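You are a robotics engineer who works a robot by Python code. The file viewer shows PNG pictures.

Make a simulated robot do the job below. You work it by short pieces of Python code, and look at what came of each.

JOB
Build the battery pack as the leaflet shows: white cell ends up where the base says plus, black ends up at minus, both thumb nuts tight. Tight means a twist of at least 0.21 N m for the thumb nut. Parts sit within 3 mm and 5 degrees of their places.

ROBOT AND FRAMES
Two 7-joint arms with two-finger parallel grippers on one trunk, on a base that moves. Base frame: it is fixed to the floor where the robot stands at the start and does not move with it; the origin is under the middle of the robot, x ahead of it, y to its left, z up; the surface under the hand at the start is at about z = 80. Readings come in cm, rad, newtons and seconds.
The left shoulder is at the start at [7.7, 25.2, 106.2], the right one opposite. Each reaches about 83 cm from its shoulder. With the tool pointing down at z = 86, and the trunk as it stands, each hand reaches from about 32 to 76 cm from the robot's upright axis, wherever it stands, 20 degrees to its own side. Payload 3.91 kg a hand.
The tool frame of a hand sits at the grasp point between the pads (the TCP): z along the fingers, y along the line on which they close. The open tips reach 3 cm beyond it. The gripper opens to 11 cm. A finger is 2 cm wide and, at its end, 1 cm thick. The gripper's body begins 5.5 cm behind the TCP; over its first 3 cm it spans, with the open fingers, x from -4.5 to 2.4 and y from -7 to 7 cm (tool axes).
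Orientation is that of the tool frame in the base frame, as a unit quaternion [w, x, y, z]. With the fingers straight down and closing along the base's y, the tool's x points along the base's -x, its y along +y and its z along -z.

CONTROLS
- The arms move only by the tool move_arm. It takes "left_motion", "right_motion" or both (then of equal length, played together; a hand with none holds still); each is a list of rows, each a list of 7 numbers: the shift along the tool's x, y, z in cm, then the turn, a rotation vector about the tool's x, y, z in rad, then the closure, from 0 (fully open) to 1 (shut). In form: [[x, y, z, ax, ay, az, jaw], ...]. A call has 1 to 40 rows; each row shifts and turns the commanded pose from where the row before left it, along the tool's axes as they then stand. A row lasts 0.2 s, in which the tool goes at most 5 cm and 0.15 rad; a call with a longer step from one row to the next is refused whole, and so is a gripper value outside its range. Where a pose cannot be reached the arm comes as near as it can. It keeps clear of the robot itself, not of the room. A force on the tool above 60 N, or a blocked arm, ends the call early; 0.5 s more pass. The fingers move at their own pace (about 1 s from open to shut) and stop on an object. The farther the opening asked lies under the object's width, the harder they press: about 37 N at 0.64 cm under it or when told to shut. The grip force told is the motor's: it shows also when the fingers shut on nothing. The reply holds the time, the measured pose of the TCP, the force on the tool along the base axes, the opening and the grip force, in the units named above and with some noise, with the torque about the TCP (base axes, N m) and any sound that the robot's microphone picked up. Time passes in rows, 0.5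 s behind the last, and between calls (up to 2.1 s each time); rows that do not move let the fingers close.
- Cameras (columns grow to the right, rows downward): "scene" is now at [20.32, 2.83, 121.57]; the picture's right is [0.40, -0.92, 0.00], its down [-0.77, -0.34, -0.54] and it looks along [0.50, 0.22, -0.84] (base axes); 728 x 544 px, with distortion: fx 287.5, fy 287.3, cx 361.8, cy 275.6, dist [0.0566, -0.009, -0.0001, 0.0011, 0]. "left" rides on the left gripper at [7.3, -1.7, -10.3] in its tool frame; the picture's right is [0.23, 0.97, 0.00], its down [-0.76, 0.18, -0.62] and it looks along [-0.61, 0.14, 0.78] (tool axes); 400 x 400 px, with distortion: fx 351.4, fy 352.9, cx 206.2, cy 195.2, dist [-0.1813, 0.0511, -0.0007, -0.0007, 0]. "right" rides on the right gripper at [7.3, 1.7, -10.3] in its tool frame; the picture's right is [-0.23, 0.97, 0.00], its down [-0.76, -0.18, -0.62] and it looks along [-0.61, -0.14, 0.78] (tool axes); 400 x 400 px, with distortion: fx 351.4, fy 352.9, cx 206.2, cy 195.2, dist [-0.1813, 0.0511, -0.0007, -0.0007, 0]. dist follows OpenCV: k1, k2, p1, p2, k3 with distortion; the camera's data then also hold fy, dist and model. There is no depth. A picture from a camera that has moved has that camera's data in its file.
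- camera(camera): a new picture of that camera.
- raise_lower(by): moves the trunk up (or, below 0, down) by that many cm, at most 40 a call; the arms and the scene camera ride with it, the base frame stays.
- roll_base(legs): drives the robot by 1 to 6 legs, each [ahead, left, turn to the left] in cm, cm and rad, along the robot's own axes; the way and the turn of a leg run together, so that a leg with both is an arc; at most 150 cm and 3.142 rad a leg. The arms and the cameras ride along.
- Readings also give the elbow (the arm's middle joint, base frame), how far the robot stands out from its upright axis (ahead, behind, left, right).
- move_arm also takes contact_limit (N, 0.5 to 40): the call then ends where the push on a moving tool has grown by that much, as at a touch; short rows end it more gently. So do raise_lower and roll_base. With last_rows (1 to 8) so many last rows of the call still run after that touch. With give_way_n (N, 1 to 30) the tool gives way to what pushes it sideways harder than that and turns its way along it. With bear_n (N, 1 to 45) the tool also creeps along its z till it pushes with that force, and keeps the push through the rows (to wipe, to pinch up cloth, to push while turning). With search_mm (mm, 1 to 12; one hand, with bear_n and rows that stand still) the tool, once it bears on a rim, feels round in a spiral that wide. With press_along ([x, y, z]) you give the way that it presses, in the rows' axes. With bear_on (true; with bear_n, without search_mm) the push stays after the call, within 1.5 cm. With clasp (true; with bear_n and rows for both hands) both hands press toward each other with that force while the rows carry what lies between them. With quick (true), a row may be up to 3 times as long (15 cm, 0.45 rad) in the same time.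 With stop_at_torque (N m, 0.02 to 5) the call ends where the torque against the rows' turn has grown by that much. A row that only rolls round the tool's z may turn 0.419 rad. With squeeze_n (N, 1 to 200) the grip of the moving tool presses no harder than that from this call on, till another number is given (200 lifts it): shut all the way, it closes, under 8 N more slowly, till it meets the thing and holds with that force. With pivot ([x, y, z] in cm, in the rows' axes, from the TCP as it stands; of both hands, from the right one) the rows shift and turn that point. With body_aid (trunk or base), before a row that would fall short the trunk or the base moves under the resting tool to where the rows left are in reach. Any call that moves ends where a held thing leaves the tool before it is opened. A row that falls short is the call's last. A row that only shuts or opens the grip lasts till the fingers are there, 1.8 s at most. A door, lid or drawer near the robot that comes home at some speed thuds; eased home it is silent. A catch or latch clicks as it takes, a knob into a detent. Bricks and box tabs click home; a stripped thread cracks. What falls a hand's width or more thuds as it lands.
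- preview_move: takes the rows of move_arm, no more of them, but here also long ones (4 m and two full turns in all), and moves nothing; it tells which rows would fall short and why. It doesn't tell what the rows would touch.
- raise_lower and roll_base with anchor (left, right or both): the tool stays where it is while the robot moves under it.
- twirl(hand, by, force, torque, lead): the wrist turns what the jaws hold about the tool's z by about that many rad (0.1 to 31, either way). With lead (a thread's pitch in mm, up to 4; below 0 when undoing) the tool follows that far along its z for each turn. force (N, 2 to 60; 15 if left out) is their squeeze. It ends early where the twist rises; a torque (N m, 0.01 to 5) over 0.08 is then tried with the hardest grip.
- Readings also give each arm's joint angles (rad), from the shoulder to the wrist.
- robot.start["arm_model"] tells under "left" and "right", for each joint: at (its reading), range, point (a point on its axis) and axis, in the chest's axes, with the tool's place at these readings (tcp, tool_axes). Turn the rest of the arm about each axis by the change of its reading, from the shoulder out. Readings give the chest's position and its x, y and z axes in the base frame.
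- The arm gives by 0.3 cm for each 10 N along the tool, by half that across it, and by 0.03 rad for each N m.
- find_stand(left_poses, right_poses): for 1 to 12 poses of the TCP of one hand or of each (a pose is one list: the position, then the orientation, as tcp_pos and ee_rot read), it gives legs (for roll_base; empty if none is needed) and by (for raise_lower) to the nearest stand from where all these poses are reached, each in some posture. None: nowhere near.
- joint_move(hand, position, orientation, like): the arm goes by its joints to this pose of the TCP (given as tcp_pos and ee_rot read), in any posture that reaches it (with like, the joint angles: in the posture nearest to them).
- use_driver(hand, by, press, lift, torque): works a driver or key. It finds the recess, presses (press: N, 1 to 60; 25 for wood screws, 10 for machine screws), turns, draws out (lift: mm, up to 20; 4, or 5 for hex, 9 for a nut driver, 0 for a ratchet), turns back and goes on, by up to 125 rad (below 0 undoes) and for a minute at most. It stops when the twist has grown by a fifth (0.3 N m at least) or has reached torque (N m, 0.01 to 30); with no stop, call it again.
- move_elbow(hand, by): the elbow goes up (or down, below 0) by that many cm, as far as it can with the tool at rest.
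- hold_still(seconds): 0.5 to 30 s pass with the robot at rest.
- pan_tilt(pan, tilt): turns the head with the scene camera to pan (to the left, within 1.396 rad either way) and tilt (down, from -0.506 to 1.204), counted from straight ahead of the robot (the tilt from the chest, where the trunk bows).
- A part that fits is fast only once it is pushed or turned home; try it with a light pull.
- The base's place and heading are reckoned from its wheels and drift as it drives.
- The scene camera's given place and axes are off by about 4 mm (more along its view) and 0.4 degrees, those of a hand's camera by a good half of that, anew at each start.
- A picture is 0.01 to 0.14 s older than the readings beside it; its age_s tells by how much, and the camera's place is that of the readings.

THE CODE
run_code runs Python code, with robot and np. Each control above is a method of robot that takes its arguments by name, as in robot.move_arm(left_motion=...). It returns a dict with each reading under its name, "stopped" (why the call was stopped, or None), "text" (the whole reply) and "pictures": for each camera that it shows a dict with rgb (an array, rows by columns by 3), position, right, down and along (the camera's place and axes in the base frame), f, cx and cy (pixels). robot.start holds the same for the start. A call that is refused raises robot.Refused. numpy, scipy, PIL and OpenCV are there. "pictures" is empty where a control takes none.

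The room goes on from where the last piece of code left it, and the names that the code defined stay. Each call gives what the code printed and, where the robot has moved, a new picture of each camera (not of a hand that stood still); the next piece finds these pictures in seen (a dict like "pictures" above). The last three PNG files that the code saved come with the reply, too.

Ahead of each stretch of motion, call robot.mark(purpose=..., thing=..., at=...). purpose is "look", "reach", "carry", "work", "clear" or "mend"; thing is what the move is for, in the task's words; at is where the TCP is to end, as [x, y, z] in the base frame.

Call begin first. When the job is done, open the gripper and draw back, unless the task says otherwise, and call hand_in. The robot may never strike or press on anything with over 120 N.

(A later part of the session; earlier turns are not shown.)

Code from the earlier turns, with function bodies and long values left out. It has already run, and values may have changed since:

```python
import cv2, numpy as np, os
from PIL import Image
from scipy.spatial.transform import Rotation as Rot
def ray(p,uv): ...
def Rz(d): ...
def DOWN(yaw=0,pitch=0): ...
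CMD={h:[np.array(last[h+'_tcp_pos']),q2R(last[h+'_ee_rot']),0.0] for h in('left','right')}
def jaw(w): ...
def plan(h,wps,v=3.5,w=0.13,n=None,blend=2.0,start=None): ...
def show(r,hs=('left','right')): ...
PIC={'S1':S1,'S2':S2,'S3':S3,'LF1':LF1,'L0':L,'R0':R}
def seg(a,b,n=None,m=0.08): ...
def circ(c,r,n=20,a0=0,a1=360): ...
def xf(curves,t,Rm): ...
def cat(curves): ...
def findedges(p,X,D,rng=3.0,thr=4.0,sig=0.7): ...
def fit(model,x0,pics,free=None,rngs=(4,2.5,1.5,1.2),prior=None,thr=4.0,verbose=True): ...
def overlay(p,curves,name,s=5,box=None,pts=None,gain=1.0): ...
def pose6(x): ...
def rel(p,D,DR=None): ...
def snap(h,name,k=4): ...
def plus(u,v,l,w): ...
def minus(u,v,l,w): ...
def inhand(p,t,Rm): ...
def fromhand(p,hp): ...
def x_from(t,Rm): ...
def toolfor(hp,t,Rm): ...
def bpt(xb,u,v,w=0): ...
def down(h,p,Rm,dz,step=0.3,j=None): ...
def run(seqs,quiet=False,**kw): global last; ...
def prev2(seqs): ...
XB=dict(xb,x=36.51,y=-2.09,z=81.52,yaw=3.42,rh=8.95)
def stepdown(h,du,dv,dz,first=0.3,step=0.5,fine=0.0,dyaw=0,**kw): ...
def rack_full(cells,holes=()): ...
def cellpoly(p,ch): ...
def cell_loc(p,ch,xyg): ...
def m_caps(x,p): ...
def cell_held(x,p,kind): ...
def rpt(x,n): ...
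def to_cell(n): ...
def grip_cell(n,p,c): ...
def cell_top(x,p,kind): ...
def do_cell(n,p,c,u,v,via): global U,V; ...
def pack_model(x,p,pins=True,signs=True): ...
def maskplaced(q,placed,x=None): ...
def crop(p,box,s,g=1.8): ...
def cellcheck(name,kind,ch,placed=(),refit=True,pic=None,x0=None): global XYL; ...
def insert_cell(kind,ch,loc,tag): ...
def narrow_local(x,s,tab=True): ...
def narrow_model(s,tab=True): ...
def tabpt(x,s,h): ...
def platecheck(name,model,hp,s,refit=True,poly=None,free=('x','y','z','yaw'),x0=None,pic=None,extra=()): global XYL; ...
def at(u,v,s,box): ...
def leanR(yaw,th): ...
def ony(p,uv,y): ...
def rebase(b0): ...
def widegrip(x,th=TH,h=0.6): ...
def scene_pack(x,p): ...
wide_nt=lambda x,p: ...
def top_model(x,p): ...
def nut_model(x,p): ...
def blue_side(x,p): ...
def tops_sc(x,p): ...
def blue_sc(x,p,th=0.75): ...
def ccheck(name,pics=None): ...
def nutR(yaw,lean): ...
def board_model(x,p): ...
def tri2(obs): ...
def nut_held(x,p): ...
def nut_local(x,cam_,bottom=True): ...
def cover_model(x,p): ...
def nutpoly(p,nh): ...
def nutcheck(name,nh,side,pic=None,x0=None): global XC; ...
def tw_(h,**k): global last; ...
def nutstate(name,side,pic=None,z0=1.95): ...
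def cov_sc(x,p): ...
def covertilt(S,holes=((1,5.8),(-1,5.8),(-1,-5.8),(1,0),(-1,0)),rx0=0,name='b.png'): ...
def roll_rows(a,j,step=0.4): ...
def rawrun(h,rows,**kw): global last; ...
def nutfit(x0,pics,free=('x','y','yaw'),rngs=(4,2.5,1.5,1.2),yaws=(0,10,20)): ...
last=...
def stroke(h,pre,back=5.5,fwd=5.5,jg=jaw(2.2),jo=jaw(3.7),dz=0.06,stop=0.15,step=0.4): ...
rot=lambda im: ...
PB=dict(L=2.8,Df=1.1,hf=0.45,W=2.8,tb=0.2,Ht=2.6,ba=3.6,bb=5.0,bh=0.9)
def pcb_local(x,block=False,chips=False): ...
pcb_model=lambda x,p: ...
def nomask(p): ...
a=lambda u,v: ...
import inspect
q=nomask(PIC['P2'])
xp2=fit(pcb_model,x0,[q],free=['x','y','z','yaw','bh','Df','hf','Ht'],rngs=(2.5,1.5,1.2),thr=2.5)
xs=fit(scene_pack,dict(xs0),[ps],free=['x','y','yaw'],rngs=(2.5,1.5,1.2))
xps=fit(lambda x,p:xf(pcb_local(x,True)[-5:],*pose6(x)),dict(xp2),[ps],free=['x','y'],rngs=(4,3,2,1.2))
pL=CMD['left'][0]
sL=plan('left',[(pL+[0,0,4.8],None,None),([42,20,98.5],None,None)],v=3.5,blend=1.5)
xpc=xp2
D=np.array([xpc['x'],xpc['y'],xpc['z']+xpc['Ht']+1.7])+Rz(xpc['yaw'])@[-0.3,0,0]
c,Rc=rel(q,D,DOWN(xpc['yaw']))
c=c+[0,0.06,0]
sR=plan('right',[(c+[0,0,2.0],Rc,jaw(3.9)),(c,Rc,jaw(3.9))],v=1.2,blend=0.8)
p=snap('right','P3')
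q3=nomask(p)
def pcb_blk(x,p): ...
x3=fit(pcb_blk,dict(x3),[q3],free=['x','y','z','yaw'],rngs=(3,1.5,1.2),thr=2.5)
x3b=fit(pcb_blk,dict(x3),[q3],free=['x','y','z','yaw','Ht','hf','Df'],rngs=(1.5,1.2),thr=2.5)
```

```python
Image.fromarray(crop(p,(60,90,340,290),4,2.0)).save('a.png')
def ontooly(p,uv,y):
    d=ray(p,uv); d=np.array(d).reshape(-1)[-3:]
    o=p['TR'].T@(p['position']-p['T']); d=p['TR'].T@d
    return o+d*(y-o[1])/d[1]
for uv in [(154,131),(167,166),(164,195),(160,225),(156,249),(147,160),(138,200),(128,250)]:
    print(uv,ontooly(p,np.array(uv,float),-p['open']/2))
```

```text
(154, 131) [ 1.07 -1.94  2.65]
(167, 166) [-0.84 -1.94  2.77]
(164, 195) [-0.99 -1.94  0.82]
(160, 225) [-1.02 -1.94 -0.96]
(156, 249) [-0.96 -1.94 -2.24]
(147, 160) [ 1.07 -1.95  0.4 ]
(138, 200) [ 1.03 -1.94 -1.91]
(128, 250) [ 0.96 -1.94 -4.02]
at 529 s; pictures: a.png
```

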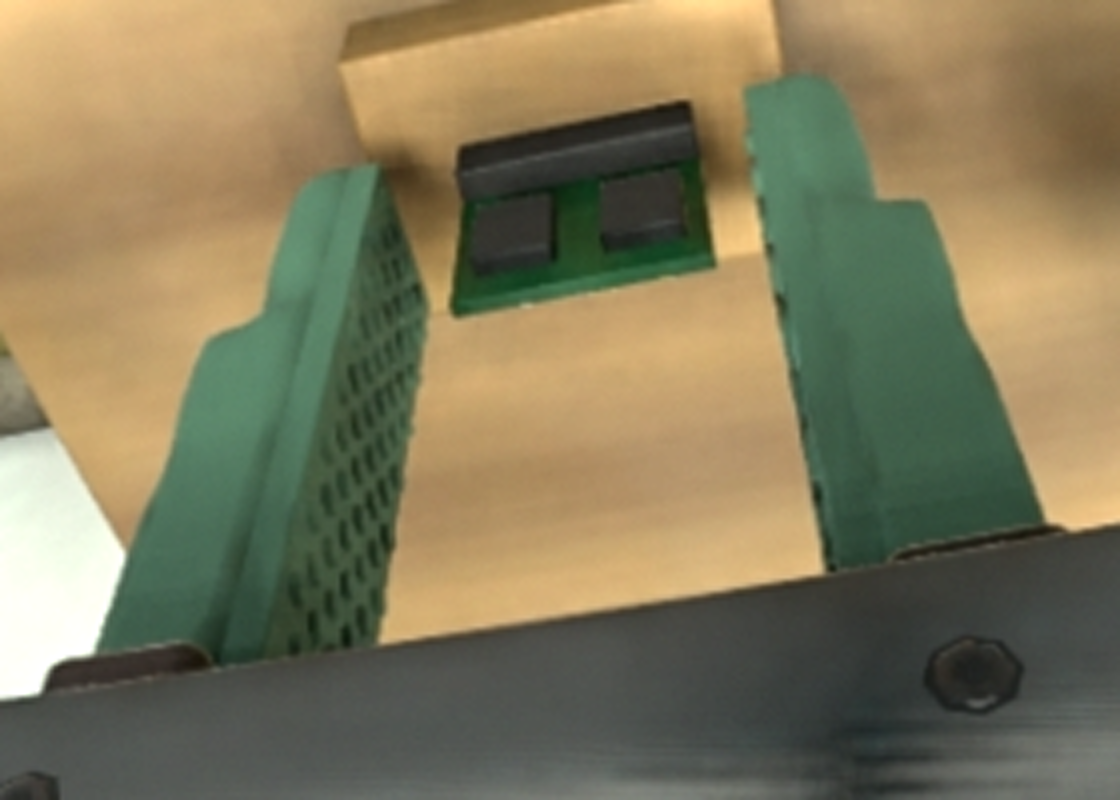

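```python
c0,Rm,j=CMD['right']
robot.mark(purpose='reach',thing='PCB',at=[float(a) for a in c0])
run({'right':[(c0,Rm,1.0)]},squeeze_n=35)
p=snap('right','P4'); q4=nomask(p)
x4=fit(pcb_blk,dict(x3b),[q4],free=['x','y','z','yaw'],rngs=(3,1.5,1.2),thr=2.5)
print(inhand(p,*pose6(x4))[0])
overlay(q4,pcb_blk(x4,q4),'a.png',s=7,box=np.array([130,60,280,190]),gain=1.8)
if 2.4<last['right_opening']<2.9:
    robot.mark(purpose='carry',thing='PCB',at=[float(a) for a in c0+[0,0,2.2]])
    run({'right':[(c0+[0,0,d],Rm,1.0) for d in (0.25,0.6,1.1,1.7,2.2)]},contact_limit=12)
    p=snap('right','P5'); q5=nomask(p)
    Image.fromarray(crop(p,(110,40,300,200),6,2.0)).save('b.png')
```

```text
right t 529.4 pos [ 36.41 -20.15  85.3 ] err [-0.26  0.43  0.25] rerr(deg) [ 0.1  -0.11 -0.01] F [0.0, -0.4, -0.1] M [0.01, -0.01, 0.03] open 2.69 grip 36.9
  | right joints allow a turn about the tool's z of: [4.712, -1.222]
P4 T [ 36.59 -20.31  85.4 ] T-cmd [-0.07  0.27  0.36] rot [-0.04 -0.24  0.03] T-tcp [ 0.18 -0.16  0.1 ]
n 87 med|r| 0.11 x=36.851(0.011) y=-20.152(0.008) z=81.045(0.022) yaw=3.355(0.122)
[-0.26  0.13  4.36]
right t 530.9 pos [ 36.46 -20.28  87.64] err [-0.21  0.3   0.39] rerr(deg) [ 0.1  -0.11 -0.01] F [-0.5, 0.3, -0.5] M [0.0, 0.01, -0.02] open 2.69 grip 37.2
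  | right joints allow a turn about the tool's z of: [4.712, -1.222]
P5 T [ 36.54 -20.26  87.49] T-cmd [-0.12  0.32  0.24] rot [ 0.12 -0.15 -0.02] T-tcp [ 0.08  0.02 -0.15]
at 531 s; pictures: scene, right, a.png, b.png
```

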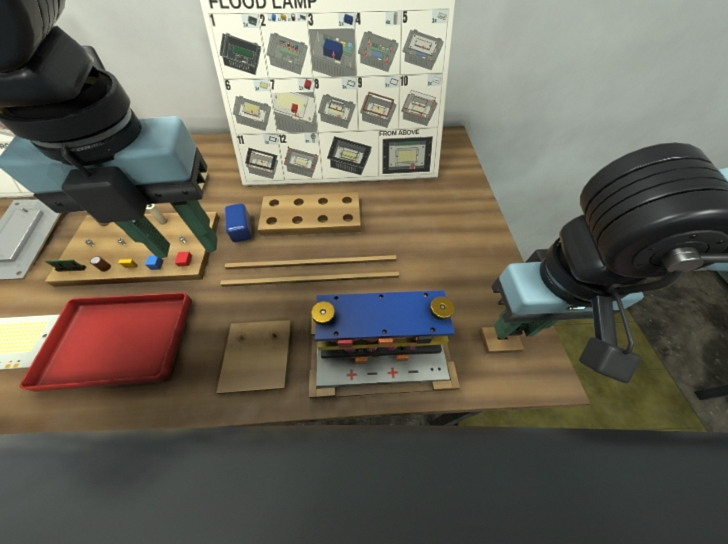

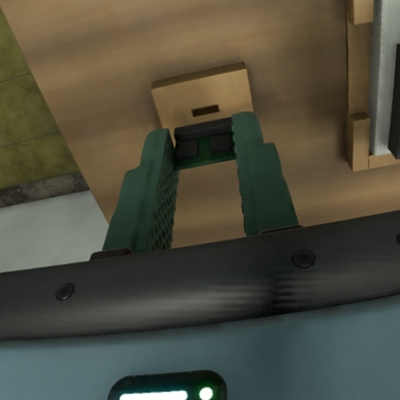

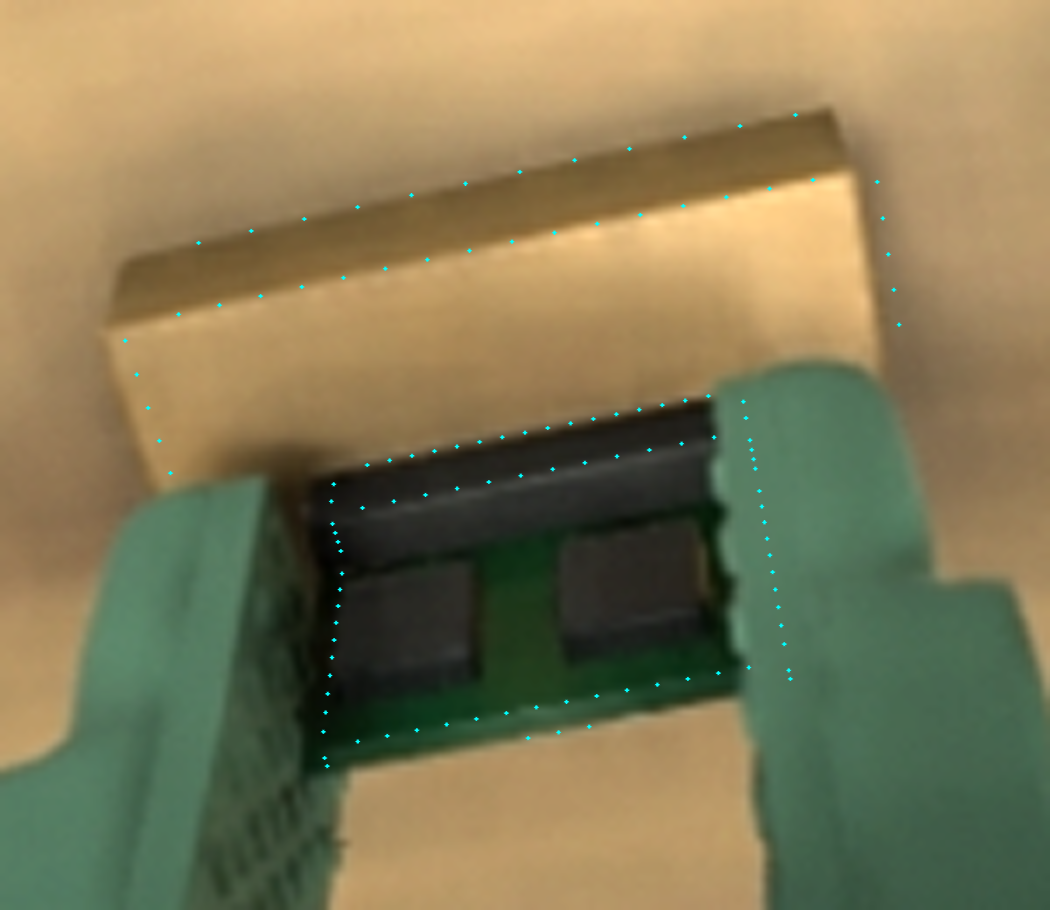

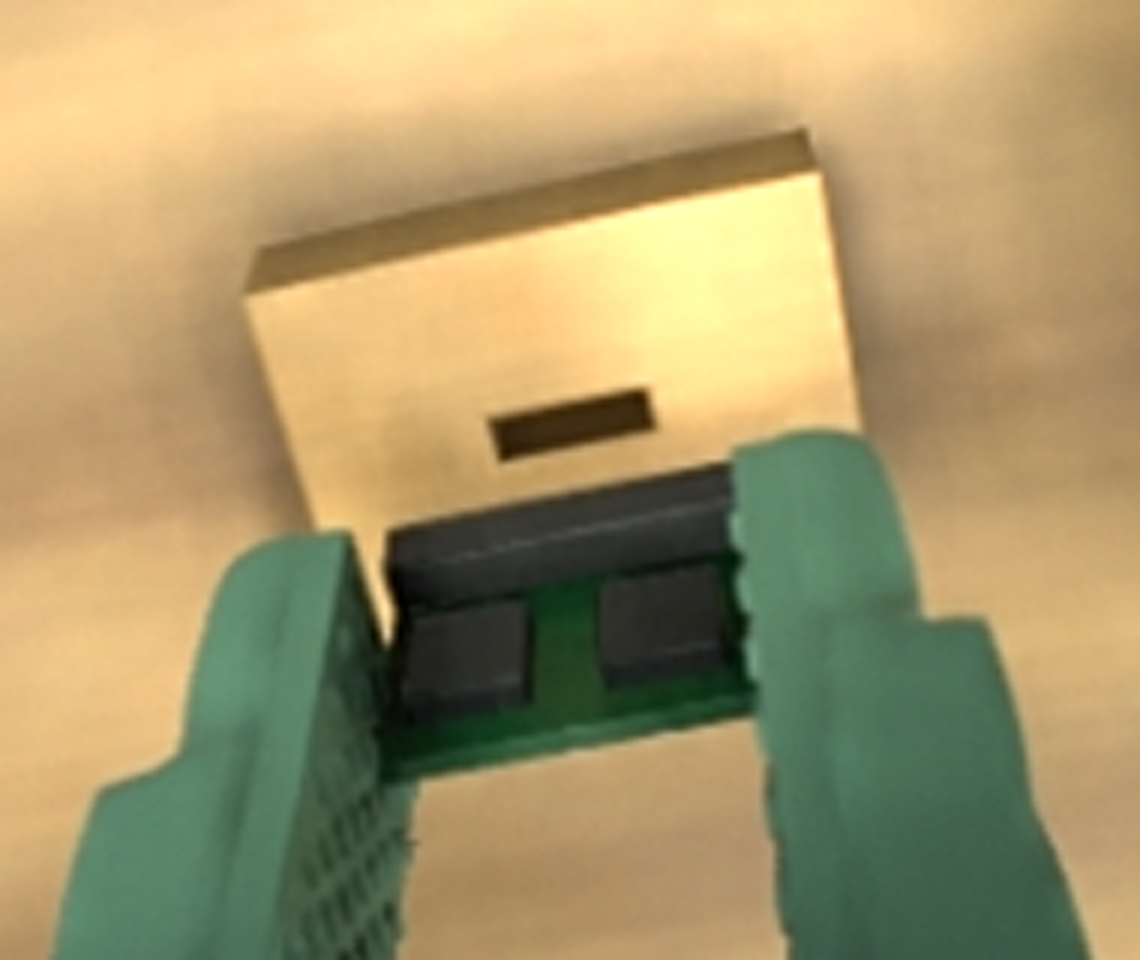

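```python
PB.update(Df=0.9,hf=0.6,Ht=2.84,tb=0.17)
def chips(x):
    o=[]
    uf=-x['cu']
    for s in(-1,1):
        a,b=s*x['cv0'],s*x['cv1']
        o+=[seg((uf,a,x['cz1']),(uf,b,x['cz1']),6),seg((-0.085,a,x['cz1']),(-0.085,b,x['cz1']),6)]
    o+=[seg((uf,x['cv0'],x['cz0']+0.35),(uf,x['cv0'],x['cz1']),5),seg((uf,-x['cv1'],x['cz0']+0.35),(uf,-x['cv1'],x['cz1']),5)]
    o+=[seg((-0.085,-x['cv0'],x['cz0']+0.1),(-0.085,-x['cv0'],x['cz1']),6)]
    return o
xx=dict(x3b,tb=0.17,cu=0.3,cv0=0.3,cv1=1.2,cz0=1.0,cz1=2.25)
xx=fit(lambda x,p:xf(chips(x),*pose6(x)),xx,[q3],free=['cu','cv0','cv1','cz1'],rngs=(2,1.5,1.2),thr=1.2)
def held(x,p):
    L=1.4;Df=0.451;hf=0.603;Ht=2.843
    o=[seg((-Df,-L,0),(-Df,1.2,0),16),seg((-Df,-L,hf),(-Df,1.15,hf),12),seg((-Df,-L,0),(-Df,-L,hf),3,0.25),seg((0.085,-0.2,Ht),(0.085,0.2,Ht),3),seg((-0.085,-1.2,Ht),(-0.085,1.1,Ht),12)]
    return xf(o+chips(x),*pose6(x))
xa=fit(held,xx,[q3],free=['x','y','yaw'],rngs=(1.5,1.2),thr=1.2)
overlay(q3,held(xa,q3),'a.png',s=9,box=np.array([150,95,265,185]),gain=2.4)
h3=inhand(PIC['P3'],*pose6(xa)); print(h3[0])
t,Rm_=fromhand(PIC['P5'],h3)
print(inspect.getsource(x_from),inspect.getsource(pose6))
xb=dict(xa,**x_from(t,Rm_))
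xb=fit(held,xb,[q5],free=['x','y','yaw'],rngs=(2.5,1.5,1.2),thr=1.2)
overlay(q5,held(xb,q5),'b.png',s=9,box=np.array([150,95,265,185]),gain=2.4)
h5=inhand(PIC['P5'],*pose6(xb)); print(h5[0],h5[1], np.degrees(Rot.from_matrix(h5[1]@h3[1].T).as_rotvec()))
```

```text
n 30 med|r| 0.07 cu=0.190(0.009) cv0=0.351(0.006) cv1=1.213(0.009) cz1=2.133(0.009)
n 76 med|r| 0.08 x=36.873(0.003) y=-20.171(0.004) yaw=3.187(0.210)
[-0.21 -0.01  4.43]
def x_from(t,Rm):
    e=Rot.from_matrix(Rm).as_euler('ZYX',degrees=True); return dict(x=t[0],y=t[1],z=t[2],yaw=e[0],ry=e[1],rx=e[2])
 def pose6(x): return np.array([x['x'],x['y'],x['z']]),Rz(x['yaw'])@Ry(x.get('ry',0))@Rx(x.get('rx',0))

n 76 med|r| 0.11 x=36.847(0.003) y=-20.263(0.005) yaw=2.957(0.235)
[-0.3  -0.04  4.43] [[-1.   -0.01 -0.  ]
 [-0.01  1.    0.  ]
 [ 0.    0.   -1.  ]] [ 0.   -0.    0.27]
at 531 s; pictures: a.png, b.png
```

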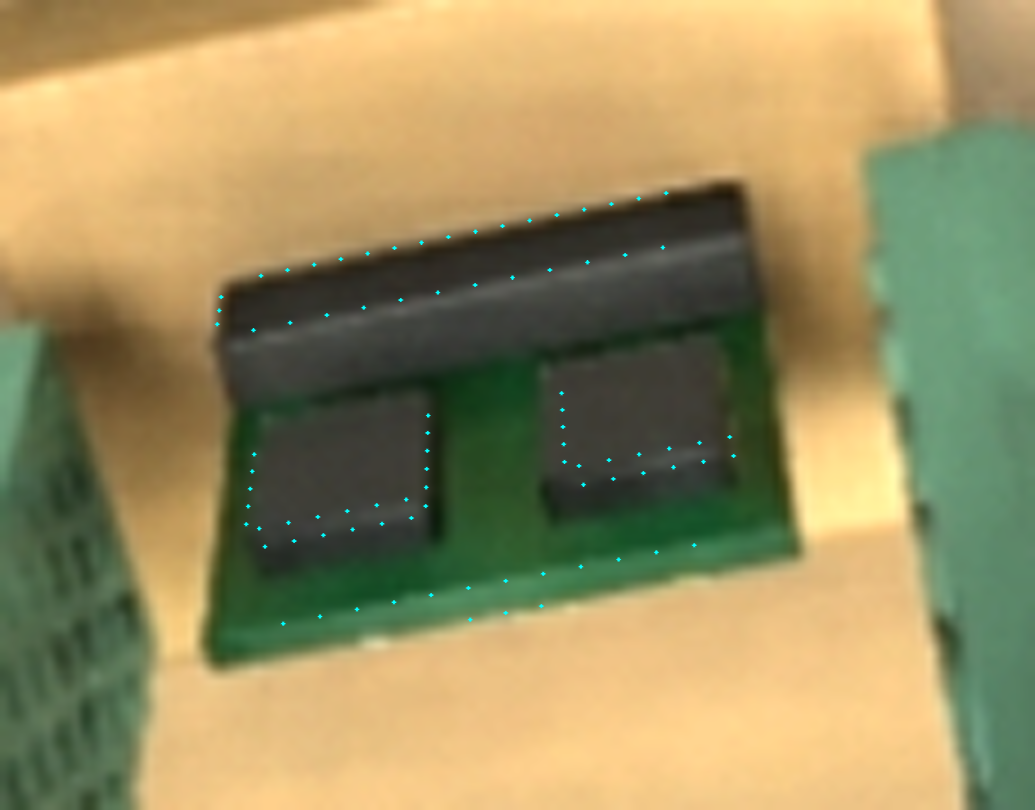

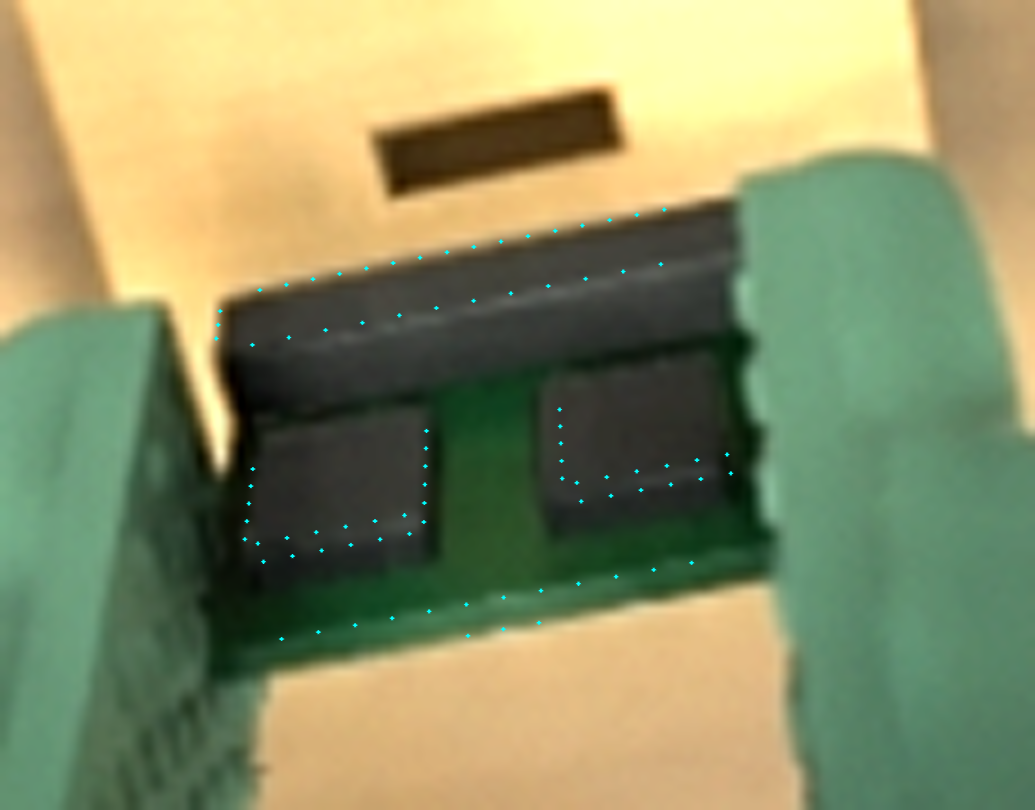

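```python
xx=dict(x3b,tb=0.17,cu=0.36,cv0=0.28,cv1=1.2,cz0=1.3,cz1=2.45)
xx=fit(lambda x,p:xf(chips(x),*pose6(x)),xx,[q3],free=['cu','cv0','cv1','cz1'],rngs=(1.5,1.5,1.2),thr=1.2)
xa=fit(held,xx,[q3],free=['x','y','z','yaw'],rngs=(1.5,1.2),thr=1.2,prior=dict(z=0.01))
overlay(q3,held(xa,q3),'a.png',s=9,box=np.array([150,95,265,185]),gain=2.4)
h3=inhand(PIC['P3'],*pose6(xa)); print(h3[0])
def blk(x,p):
    a,b=1.8,2.5
    return xf([seg((-a,-b,0),(-a,b,0),16),seg((-a,-b,-1.2),(-a,b,-1.2),12),seg((-a,b,0),(-0.6,b,0),8),seg((-a,-b,0),(-0.6,-b,0),8)],*pose6(x))
for nm,qq in(('P3',q3),('P4',q4)):
    t,Rm_=fromhand(PIC[nm],(np.array([-0.25,-0.02,4.42]),h3[1]))
    xk=fit(blk,dict(xa,**x_from(t,Rm_)),[qq],free=['x','y','z','yaw'],rngs=(2.5,1.5,1.2),thr=2.5); print(nm,inhand(PIC[nm],*pose6(xk))[0])
t,Rm_=fromhand(PIC['P5'],(np.array([-0.28,-0.03,4.4]),h3[1]))
xb=fit(held,dict(xa,**x_from(t,Rm_)),[q5],free=['x','y','yaw'],rngs=(2,1.5,1.2),thr=1.2)
overlay(q5,held(xb,q5),'b.png',s=9,box=np.array([150,95,265,185]),gain=2.4)
h5=inhand(PIC['P5'],*pose6(xb)); print(h5[0],h5[1])
xb2=fit(held,xb,[q5],free=['x','y','z','yaw','ry','rx'],rngs=(1.5,1.2),thr=1.2); print(inhand(PIC['P5'],*pose6(xb2))[0])
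# base in right-camera frame, by way of the block seen by both cameras
dB=np.array([xs['x']-xps['x'],xs['y']-xps['y']]); print(dB, np.array([xb['x'],xb['y']])+dB)
```

```text
n 36 med|r| 0.14 cu=0.364(0.009) cv0=0.259(0.009) cv1=1.147(0.009) cz1=2.440(0.008)
n 83 med|r| 0.10 x=36.873(0.006) y=-20.164(0.004) z=80.841(0.010) yaw=3.176(0.199)
[-0.21 -0.01  4.43]
n 44 med|r| 0.05 x=36.882(0.011) y=-20.163(0.005) z=80.822(0.026) yaw=3.213(0.127)
P3 [-0.22 -0.01  4.45]
n 44 med|r| 0.05 x=36.891(0.010) y=-20.302(0.005) z=80.955(0.023) yaw=3.240(0.134)
P4 [-0.29 -0.02  4.45]
n 78 med|r| 0.14 x=36.830(0.003) y=-20.254(0.005) yaw=2.965(0.251)
[-0.28 -0.03  4.4 ] [[-1.   -0.01 -0.  ]
 [-0.01  1.    0.  ]
 [ 0.    0.   -1.  ]]
n 78 med|r| 0.11 x=36.746(0.053) y=-20.228(0.022) z=83.277(0.109) yaw=3.064(0.285) ry=-0.893(0.352) rx=-0.175(0.356)
[-0.2  -0.    4.21]
[-0.09 18.12] [36.74 -2.14]
at 531 s; pictures: a.png, b.png
```

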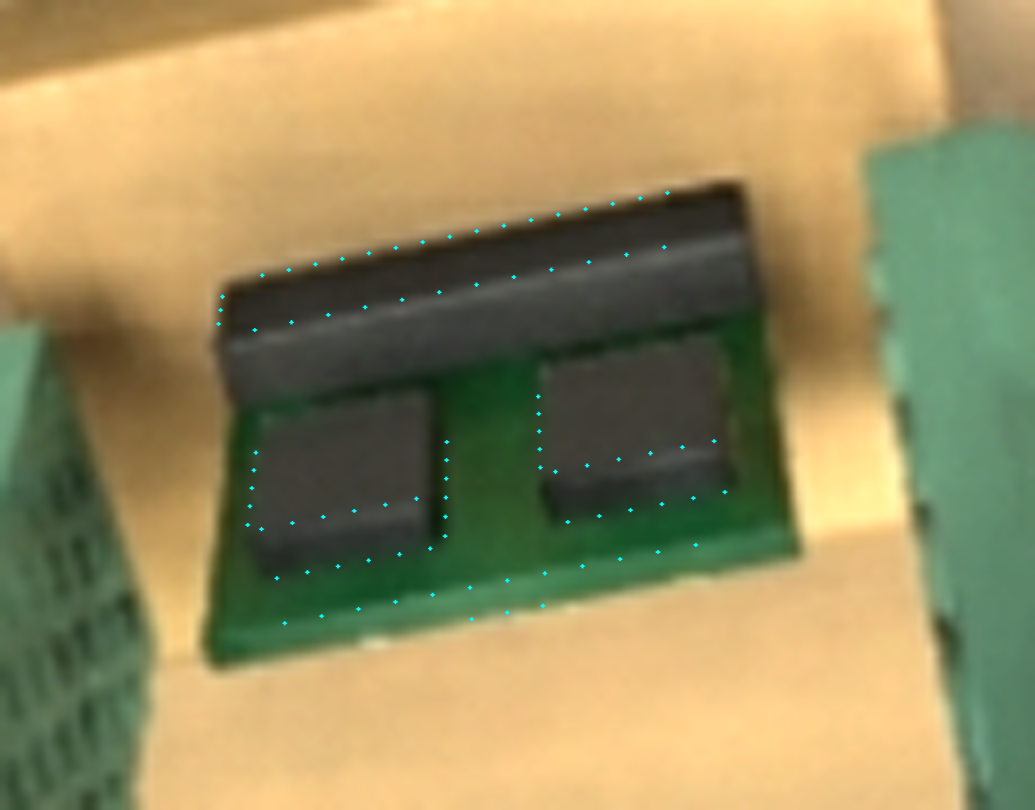

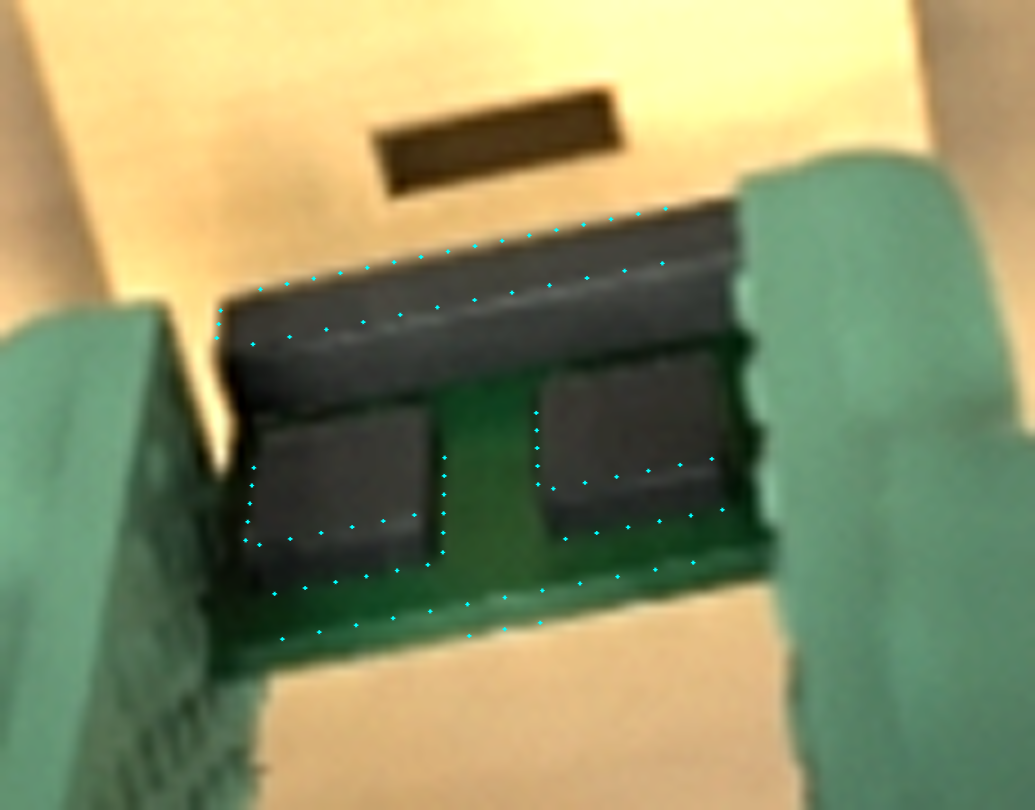

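```python
HP=(np.array([-0.29,-0.025,4.43]),h5[1])
XBn=dict(XB,x=36.62,y=-2.18,yaw=2.9)
tgt=bpt(XBn,XB['uh'],XB['vh'],1.9)
D,DR=toolfor(HP,tgt,Rz(2.9))
c,Rc=rel(PIC['P5'],D,DR); print(D,c)
sR=plan('right',[([c[0]+0.35,-17.3,c[2]+0.3],Rc,None),(c,Rc,None)],v=2.6,blend=2.5)
print(np.array([s[0] for s in sR]))
prev2({'right':sR+down('right',c,Rc,2.6,1.0)})
```

```text
[31.69 -9.76 87.85] [ 31.81 -10.08  87.61]
[[ 35.81 -19.96  87.37]
 [ 33.93 -18.58  87.65]
 [ 32.57 -16.91  87.82]
 [ 32.04 -14.79  87.8 ]
 [ 31.93 -12.43  87.71]
 [ 31.85 -10.79  87.64]
 [ 31.81 -10.08  87.61]]
10 every row is in reach
at 531 s; pictures: scene
```

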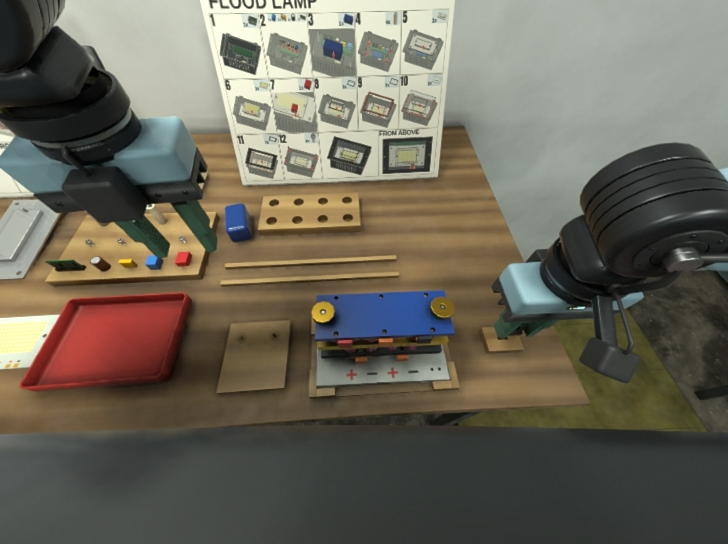

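```python
robot.mark(purpose='carry',thing='PCB',at=[float(c[0]),float(c[1]),float(c[2]-1.9)])
run({'right':sR})
p=snap('right','P6')
Image.fromarray(crop(p,(100,0,400,220),4,2.0)).save('a.png')
overlay(p,scene_pack(XBn,p),'b.png',s=4,box=np.array([100,0,400,220]),gain=1.8)
```

```text
right t 532.6 pos [31.59 -9.63 87.87] err [-0.22  0.45  0.26] rerr(deg) [ 0.09 -0.1   0.05] F [0.1, 0.2, -0.4] M [-0.01, 0.0, 0.03] open 2.69 grip 37.4
  | right joints allow a turn about the tool's z of: [4.363, -1.571]
P6 T [31.77 -9.71 87.95] T-cmd [-0.05  0.37  0.34] rot [-0.   -0.09  0.03] T-tcp [ 0.18 -0.08  0.08]
at 533 s; pictures: scene, right, a.png, b.png
```

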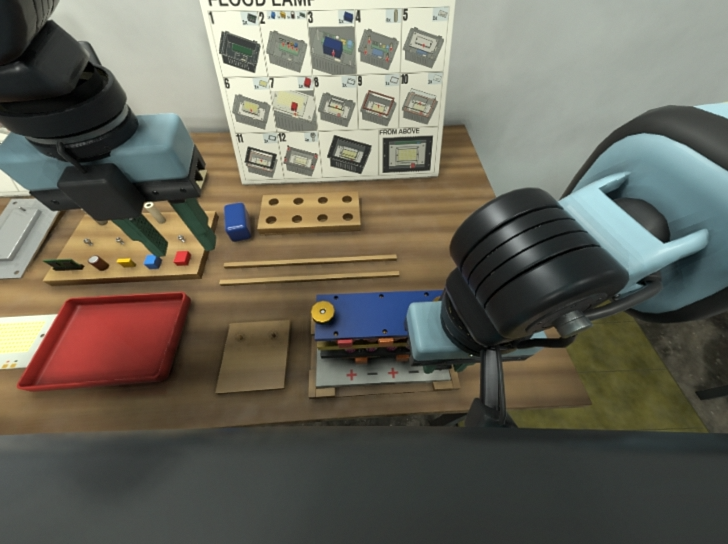

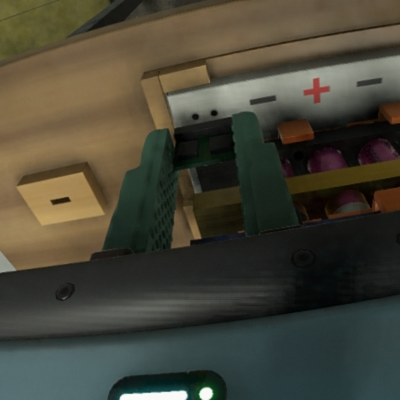

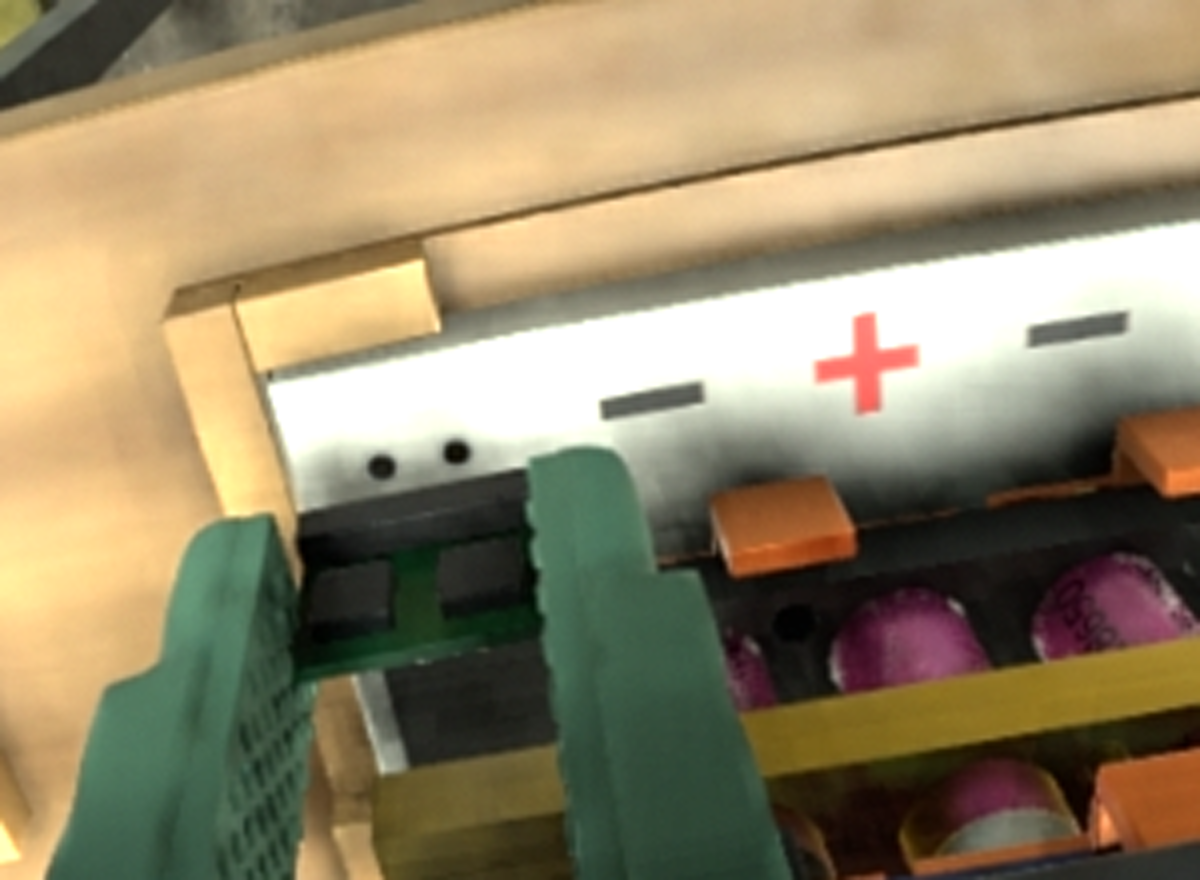

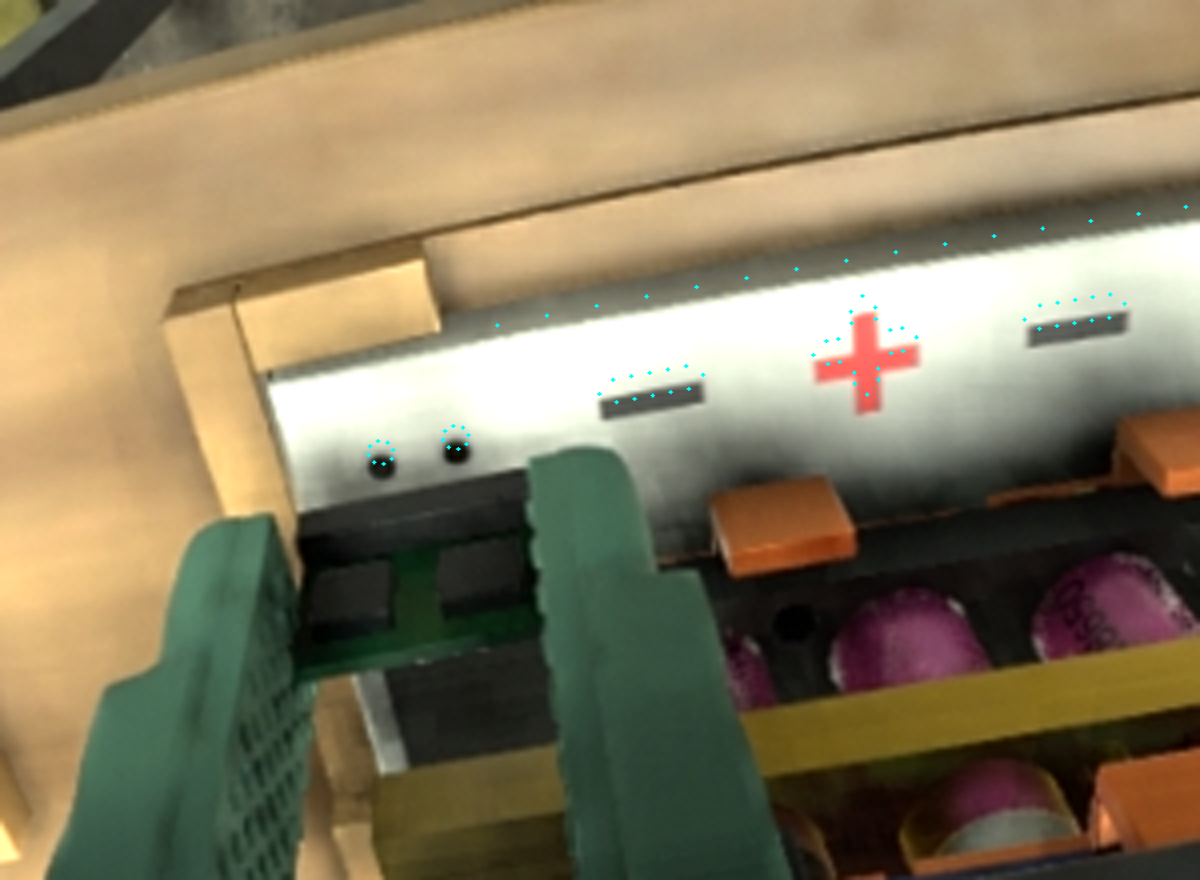

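```python
q6=nomask(p)
def basev(x,p,holes=True):
    o=plus(x['us'],-0.5*x['pit'],x['sl'],x['sw'])+minus(x['us'],0.5*x['pit'],x['sl'],x['sw'])+minus(x['us'],-1.5*x['pit'],x['sl'],x['sw'])
    o+=[seg((x['uf'],-8,0),(x['uf'],2,0),24,0)]
    if holes: o+=[circ((x['uh'],x['vh']+s*x['dh']/2,0),x['rho'],12) for s in(-1,1)]
    return xf(o,*pose6(x))
xB=fit(basev,dict(XBn,x=XBn['x']+0.2),[q6],free=['x','y','z','yaw'],rngs=(2.5,1.5,1.2))
xB=fit(basev,xB,[q6],free=['x','y','z','yaw','uh','vh','dh','rho','sl','sw','uf'],rngs=(1.5,1.2))
overlay(p,basev(xB,p),'a.png',s=4,box=np.array([100,0,400,220]),gain=1.3)
t,Rm_=fromhand(p,HP)
xh=fit(held,dict(xa,**x_from(t,Rm_)),[q6],free=['x','y','yaw'],rngs=(1.5,1.2),thr=1.2)
print(inhand(p,*pose6(xh))[0])
H=bpt(xB,xB['uh'],xB['vh']); print('holes',H,'pcb',t,'diff(u,v,w)',Rz(-xB['yaw'])@(H-t),'yaw',xB['yaw'],x_from(t,Rm_))
```

```text
n 92 med|r| 0.16 x=36.788(0.010) y=-2.216(0.007) z=81.679(0.020) yaw=2.644(0.059)
n 92 med|r| 0.08 x=36.774(0.023) y=-2.231(0.016) z=81.733(0.052) yaw=2.674(0.056) uh=-5.023(0.009) vh=-7.293(0.020) dh=0.999(0.011) rho=0.170(0.004) sl=0.676(0.007) sw=0.153(0.003) uf=-6.429(0.006)
n 82 med|r| 0.15 x=32.071(0.003) y=-9.731(0.005) yaw=3.272(0.230)
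[-0.3  -0.05  4.43]
holes [32.1  -9.75 81.73] pcb [32.06 -9.71 83.52] diff(u,v,w) [ 0.04 -0.05 -1.78] yaw 2.6742905961911267 {'x': np.float64(32.056134565728925), 'y': np.float64(-9.707133240805584), 'z': np.float64(83.51569944732873), 'yaw': np.float64(2.941141122819346), 'ry': np.float64(0.05872020959117321), 'rx': np.float64(-0.11658780941728177)}
at 533 s; pictures: a.png
```

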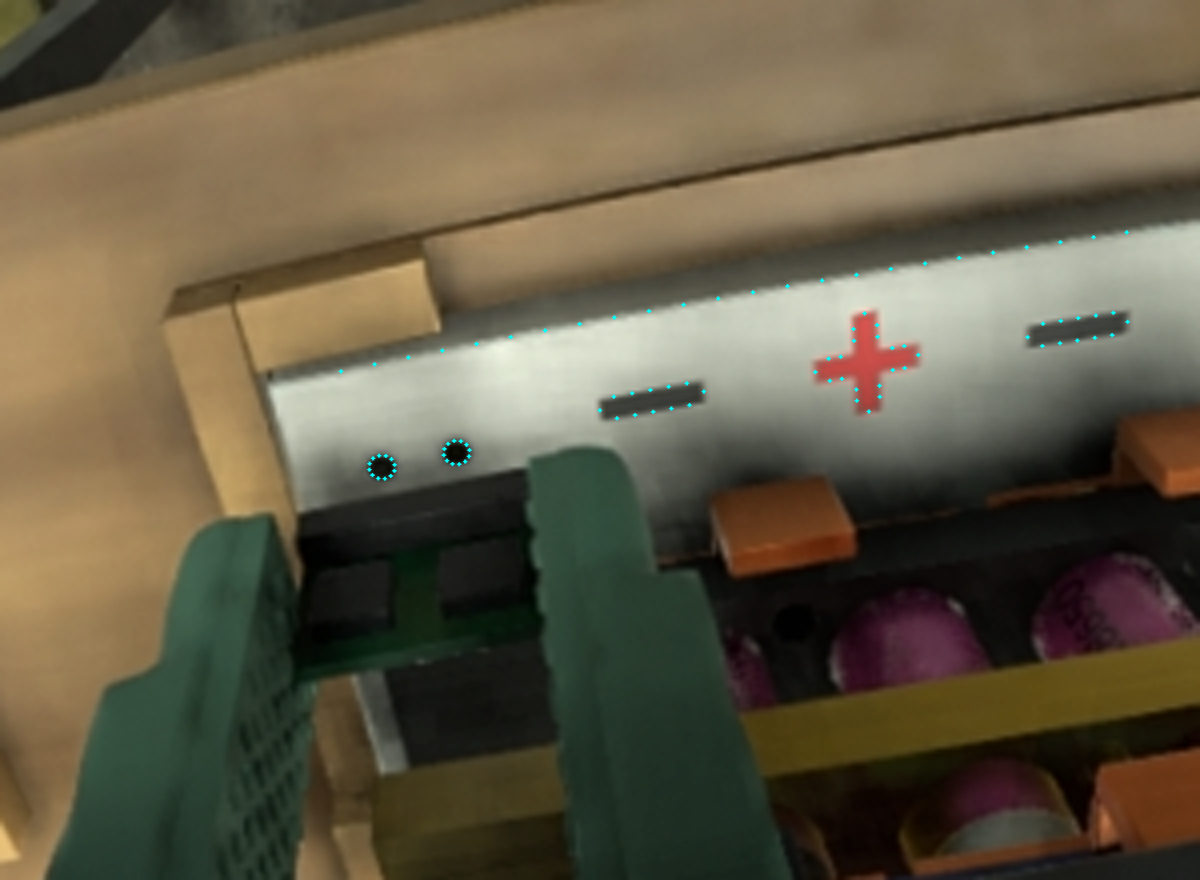

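```python
XB.update(yaw=2.7)
stepdown('right',0.04,0.0,0.8,first=0.35,step=0.45,dyaw=-0.3,contact_limit=3)
def pcbstate(name,xB0):
    p=snap('right',name); qq=nomask(p)
    t,Rm_=fromhand(p,HP)
    xh=fit(held,dict(xa,**x_from(t,Rm_)),[qq],free=['x','y','yaw'],rngs=(1.5,1.2),thr=1.2)
    def mdl(x,p):
        o=plus(x['us'],-0.5*x['pit'],x['sl'],x['sw'])+minus(x['us'],0.5*x['pit'],x['sl'],x['sw'])+[seg((x['uf'],-8.3,0),(x['uf'],2,0),30,0)]
        o+=minus(x['us'],-1.5*x['pit'],x['sl'],x['sw'])[:4] if name=='P7' else []
        o+=[seg((x['uf']+0.1,-x['vs'],0),(x['uf']+0.8,-x['vs'],0),6)]
        return xf(o,*pose6(x))
    best=None
    for dx in(-0.15,0,0.15):
        x=fit(mdl,dict(xB0,x=xB0['x']+dx),[qq],free=['x','y','z','yaw'],rngs=(3,1.5,1.2),verbose=False)
        n=findedges(qq,*cat(mdl(x,qq)),rng=0.8,thr=4)[2].sum()
        if best is None or n>best[0]: best=(n,x)
    x=fit(mdl,best[1],[qq],free=['x','y','z','yaw'],rngs=(1.2,))
    overlay(p,mdl(x,p)+held(xh,p),'a.png',s=4,box=np.array([100,0,400,220]),gain=1.5)
    H=bpt(x,x['uh'],x['vh']); th=pose6(xh)[0]
    print('inhand',inhand(p,*pose6(xh))[0],'holes-pcb (u,v,w)',Rz(-x['yaw'])@(H-th),'yaws',x['yaw'],xh['yaw'])
    return x,xh
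xB=fit(lambda x,p:xf([seg((x['uf']+0.1,-x['vs'],0),(x['uf']+1.6,-x['vs'],0),12)],*pose6(x)),dict(xB,vs=8.7),[q6],free=['vs'],rngs=(2,1.2))
x7,xh7=pcbstate('P7',xB)
```

```text
right t 533.7 pos [31.61 -9.75 87.06] err [-0.24  0.33  0.25] rerr(deg) [ 0.09 -0.21 -0.1 ] F [-0.9, 0.8, 0.0] M [0.02, -0.09, 0.01] open 2.69 grip 37.2
  | right joints allow a turn about the tool's z of: [4.189, -1.571]
n 3 med|r| 0.11 vs=8.662(0.012)
P7 T [31.69 -9.78 87.08] T-cmd [-0.16  0.3   0.27] rot [ 0.04 -0.18 -0.12] T-tcp [ 0.08 -0.03  0.02]
n 81 med|r| 0.25 x=32.003(0.003) y=-9.802(0.007) yaw=2.822(0.284)
n 75 med|r| 0.11 x=36.749(0.015) y=-2.224(0.010) z=81.709(0.033) yaw=2.684(0.050)
inhand [-0.3  -0.05  4.43] holes-pcb (u,v,w) [ 0.07  0.05 -0.94] yaws 2.6840438647713247 2.8221216149035637
at 534 s; pictures: scene, right, a.png
```

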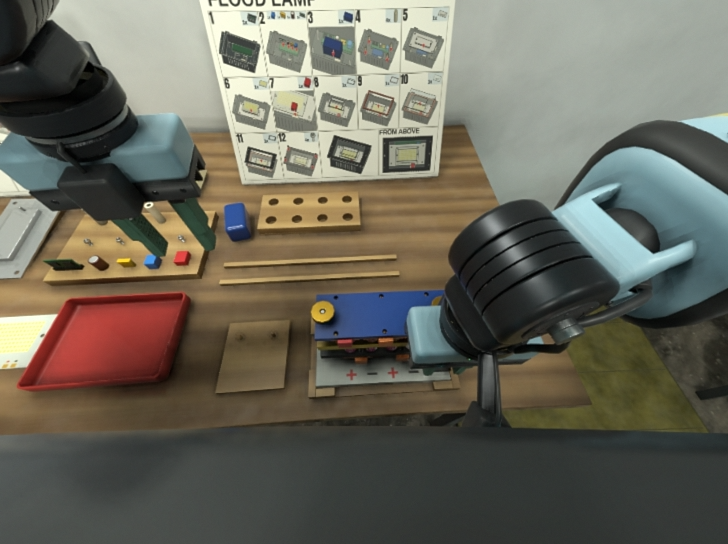

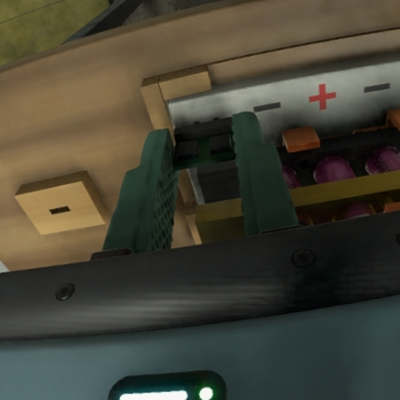

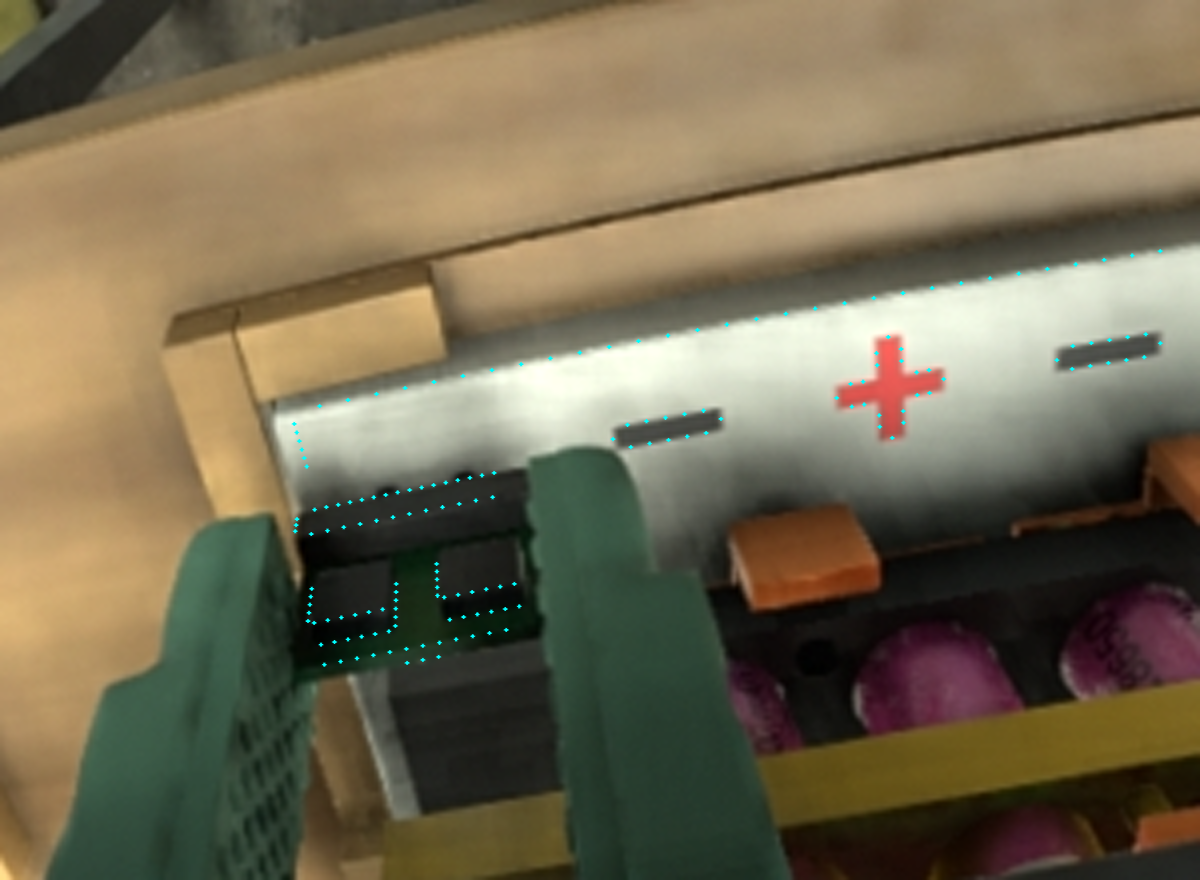

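```python
Fs=[]
for i in range(6):
    r=robot.camera(camera='right'); ks=[k for k in r if k.startswith('right') and ('force' in k or 'torque' in k)]
    Fs.append(np.concatenate([np.atleast_1d(r[k]) for k in ks]))
print(ks); print(np.array(Fs)); print(np.mean(Fs,0))
```

```text
Traceback (most recent call last):
  File "code189", line 4, in <module>
    Fs.append(np.concatenate([np.atleast_1d(r[k]) for k in ks]))
              ~~~~~~~~~~~~~~^^^^^^^^^^^^^^^^^^^^^^^^^^^^^^^^^^^
ValueError: need at least one array to concatenate
at 534 s; pictures: none, as the robot has not moved
```

```python
r=robot.hold_still(seconds=0.5); last=r; show(r,('right',))
```

```text
right t 534.2 pos [31.64 -9.77 87.1 ] err [-0.21  0.31  0.29] rerr(deg) [ 0.09 -0.21 -0.1 ] F [-0.5, -0.4, 0.1] M [0.01, -0.02, 0.0] open 2.69 grip 37.2
at 534 s; pictures: scene
```

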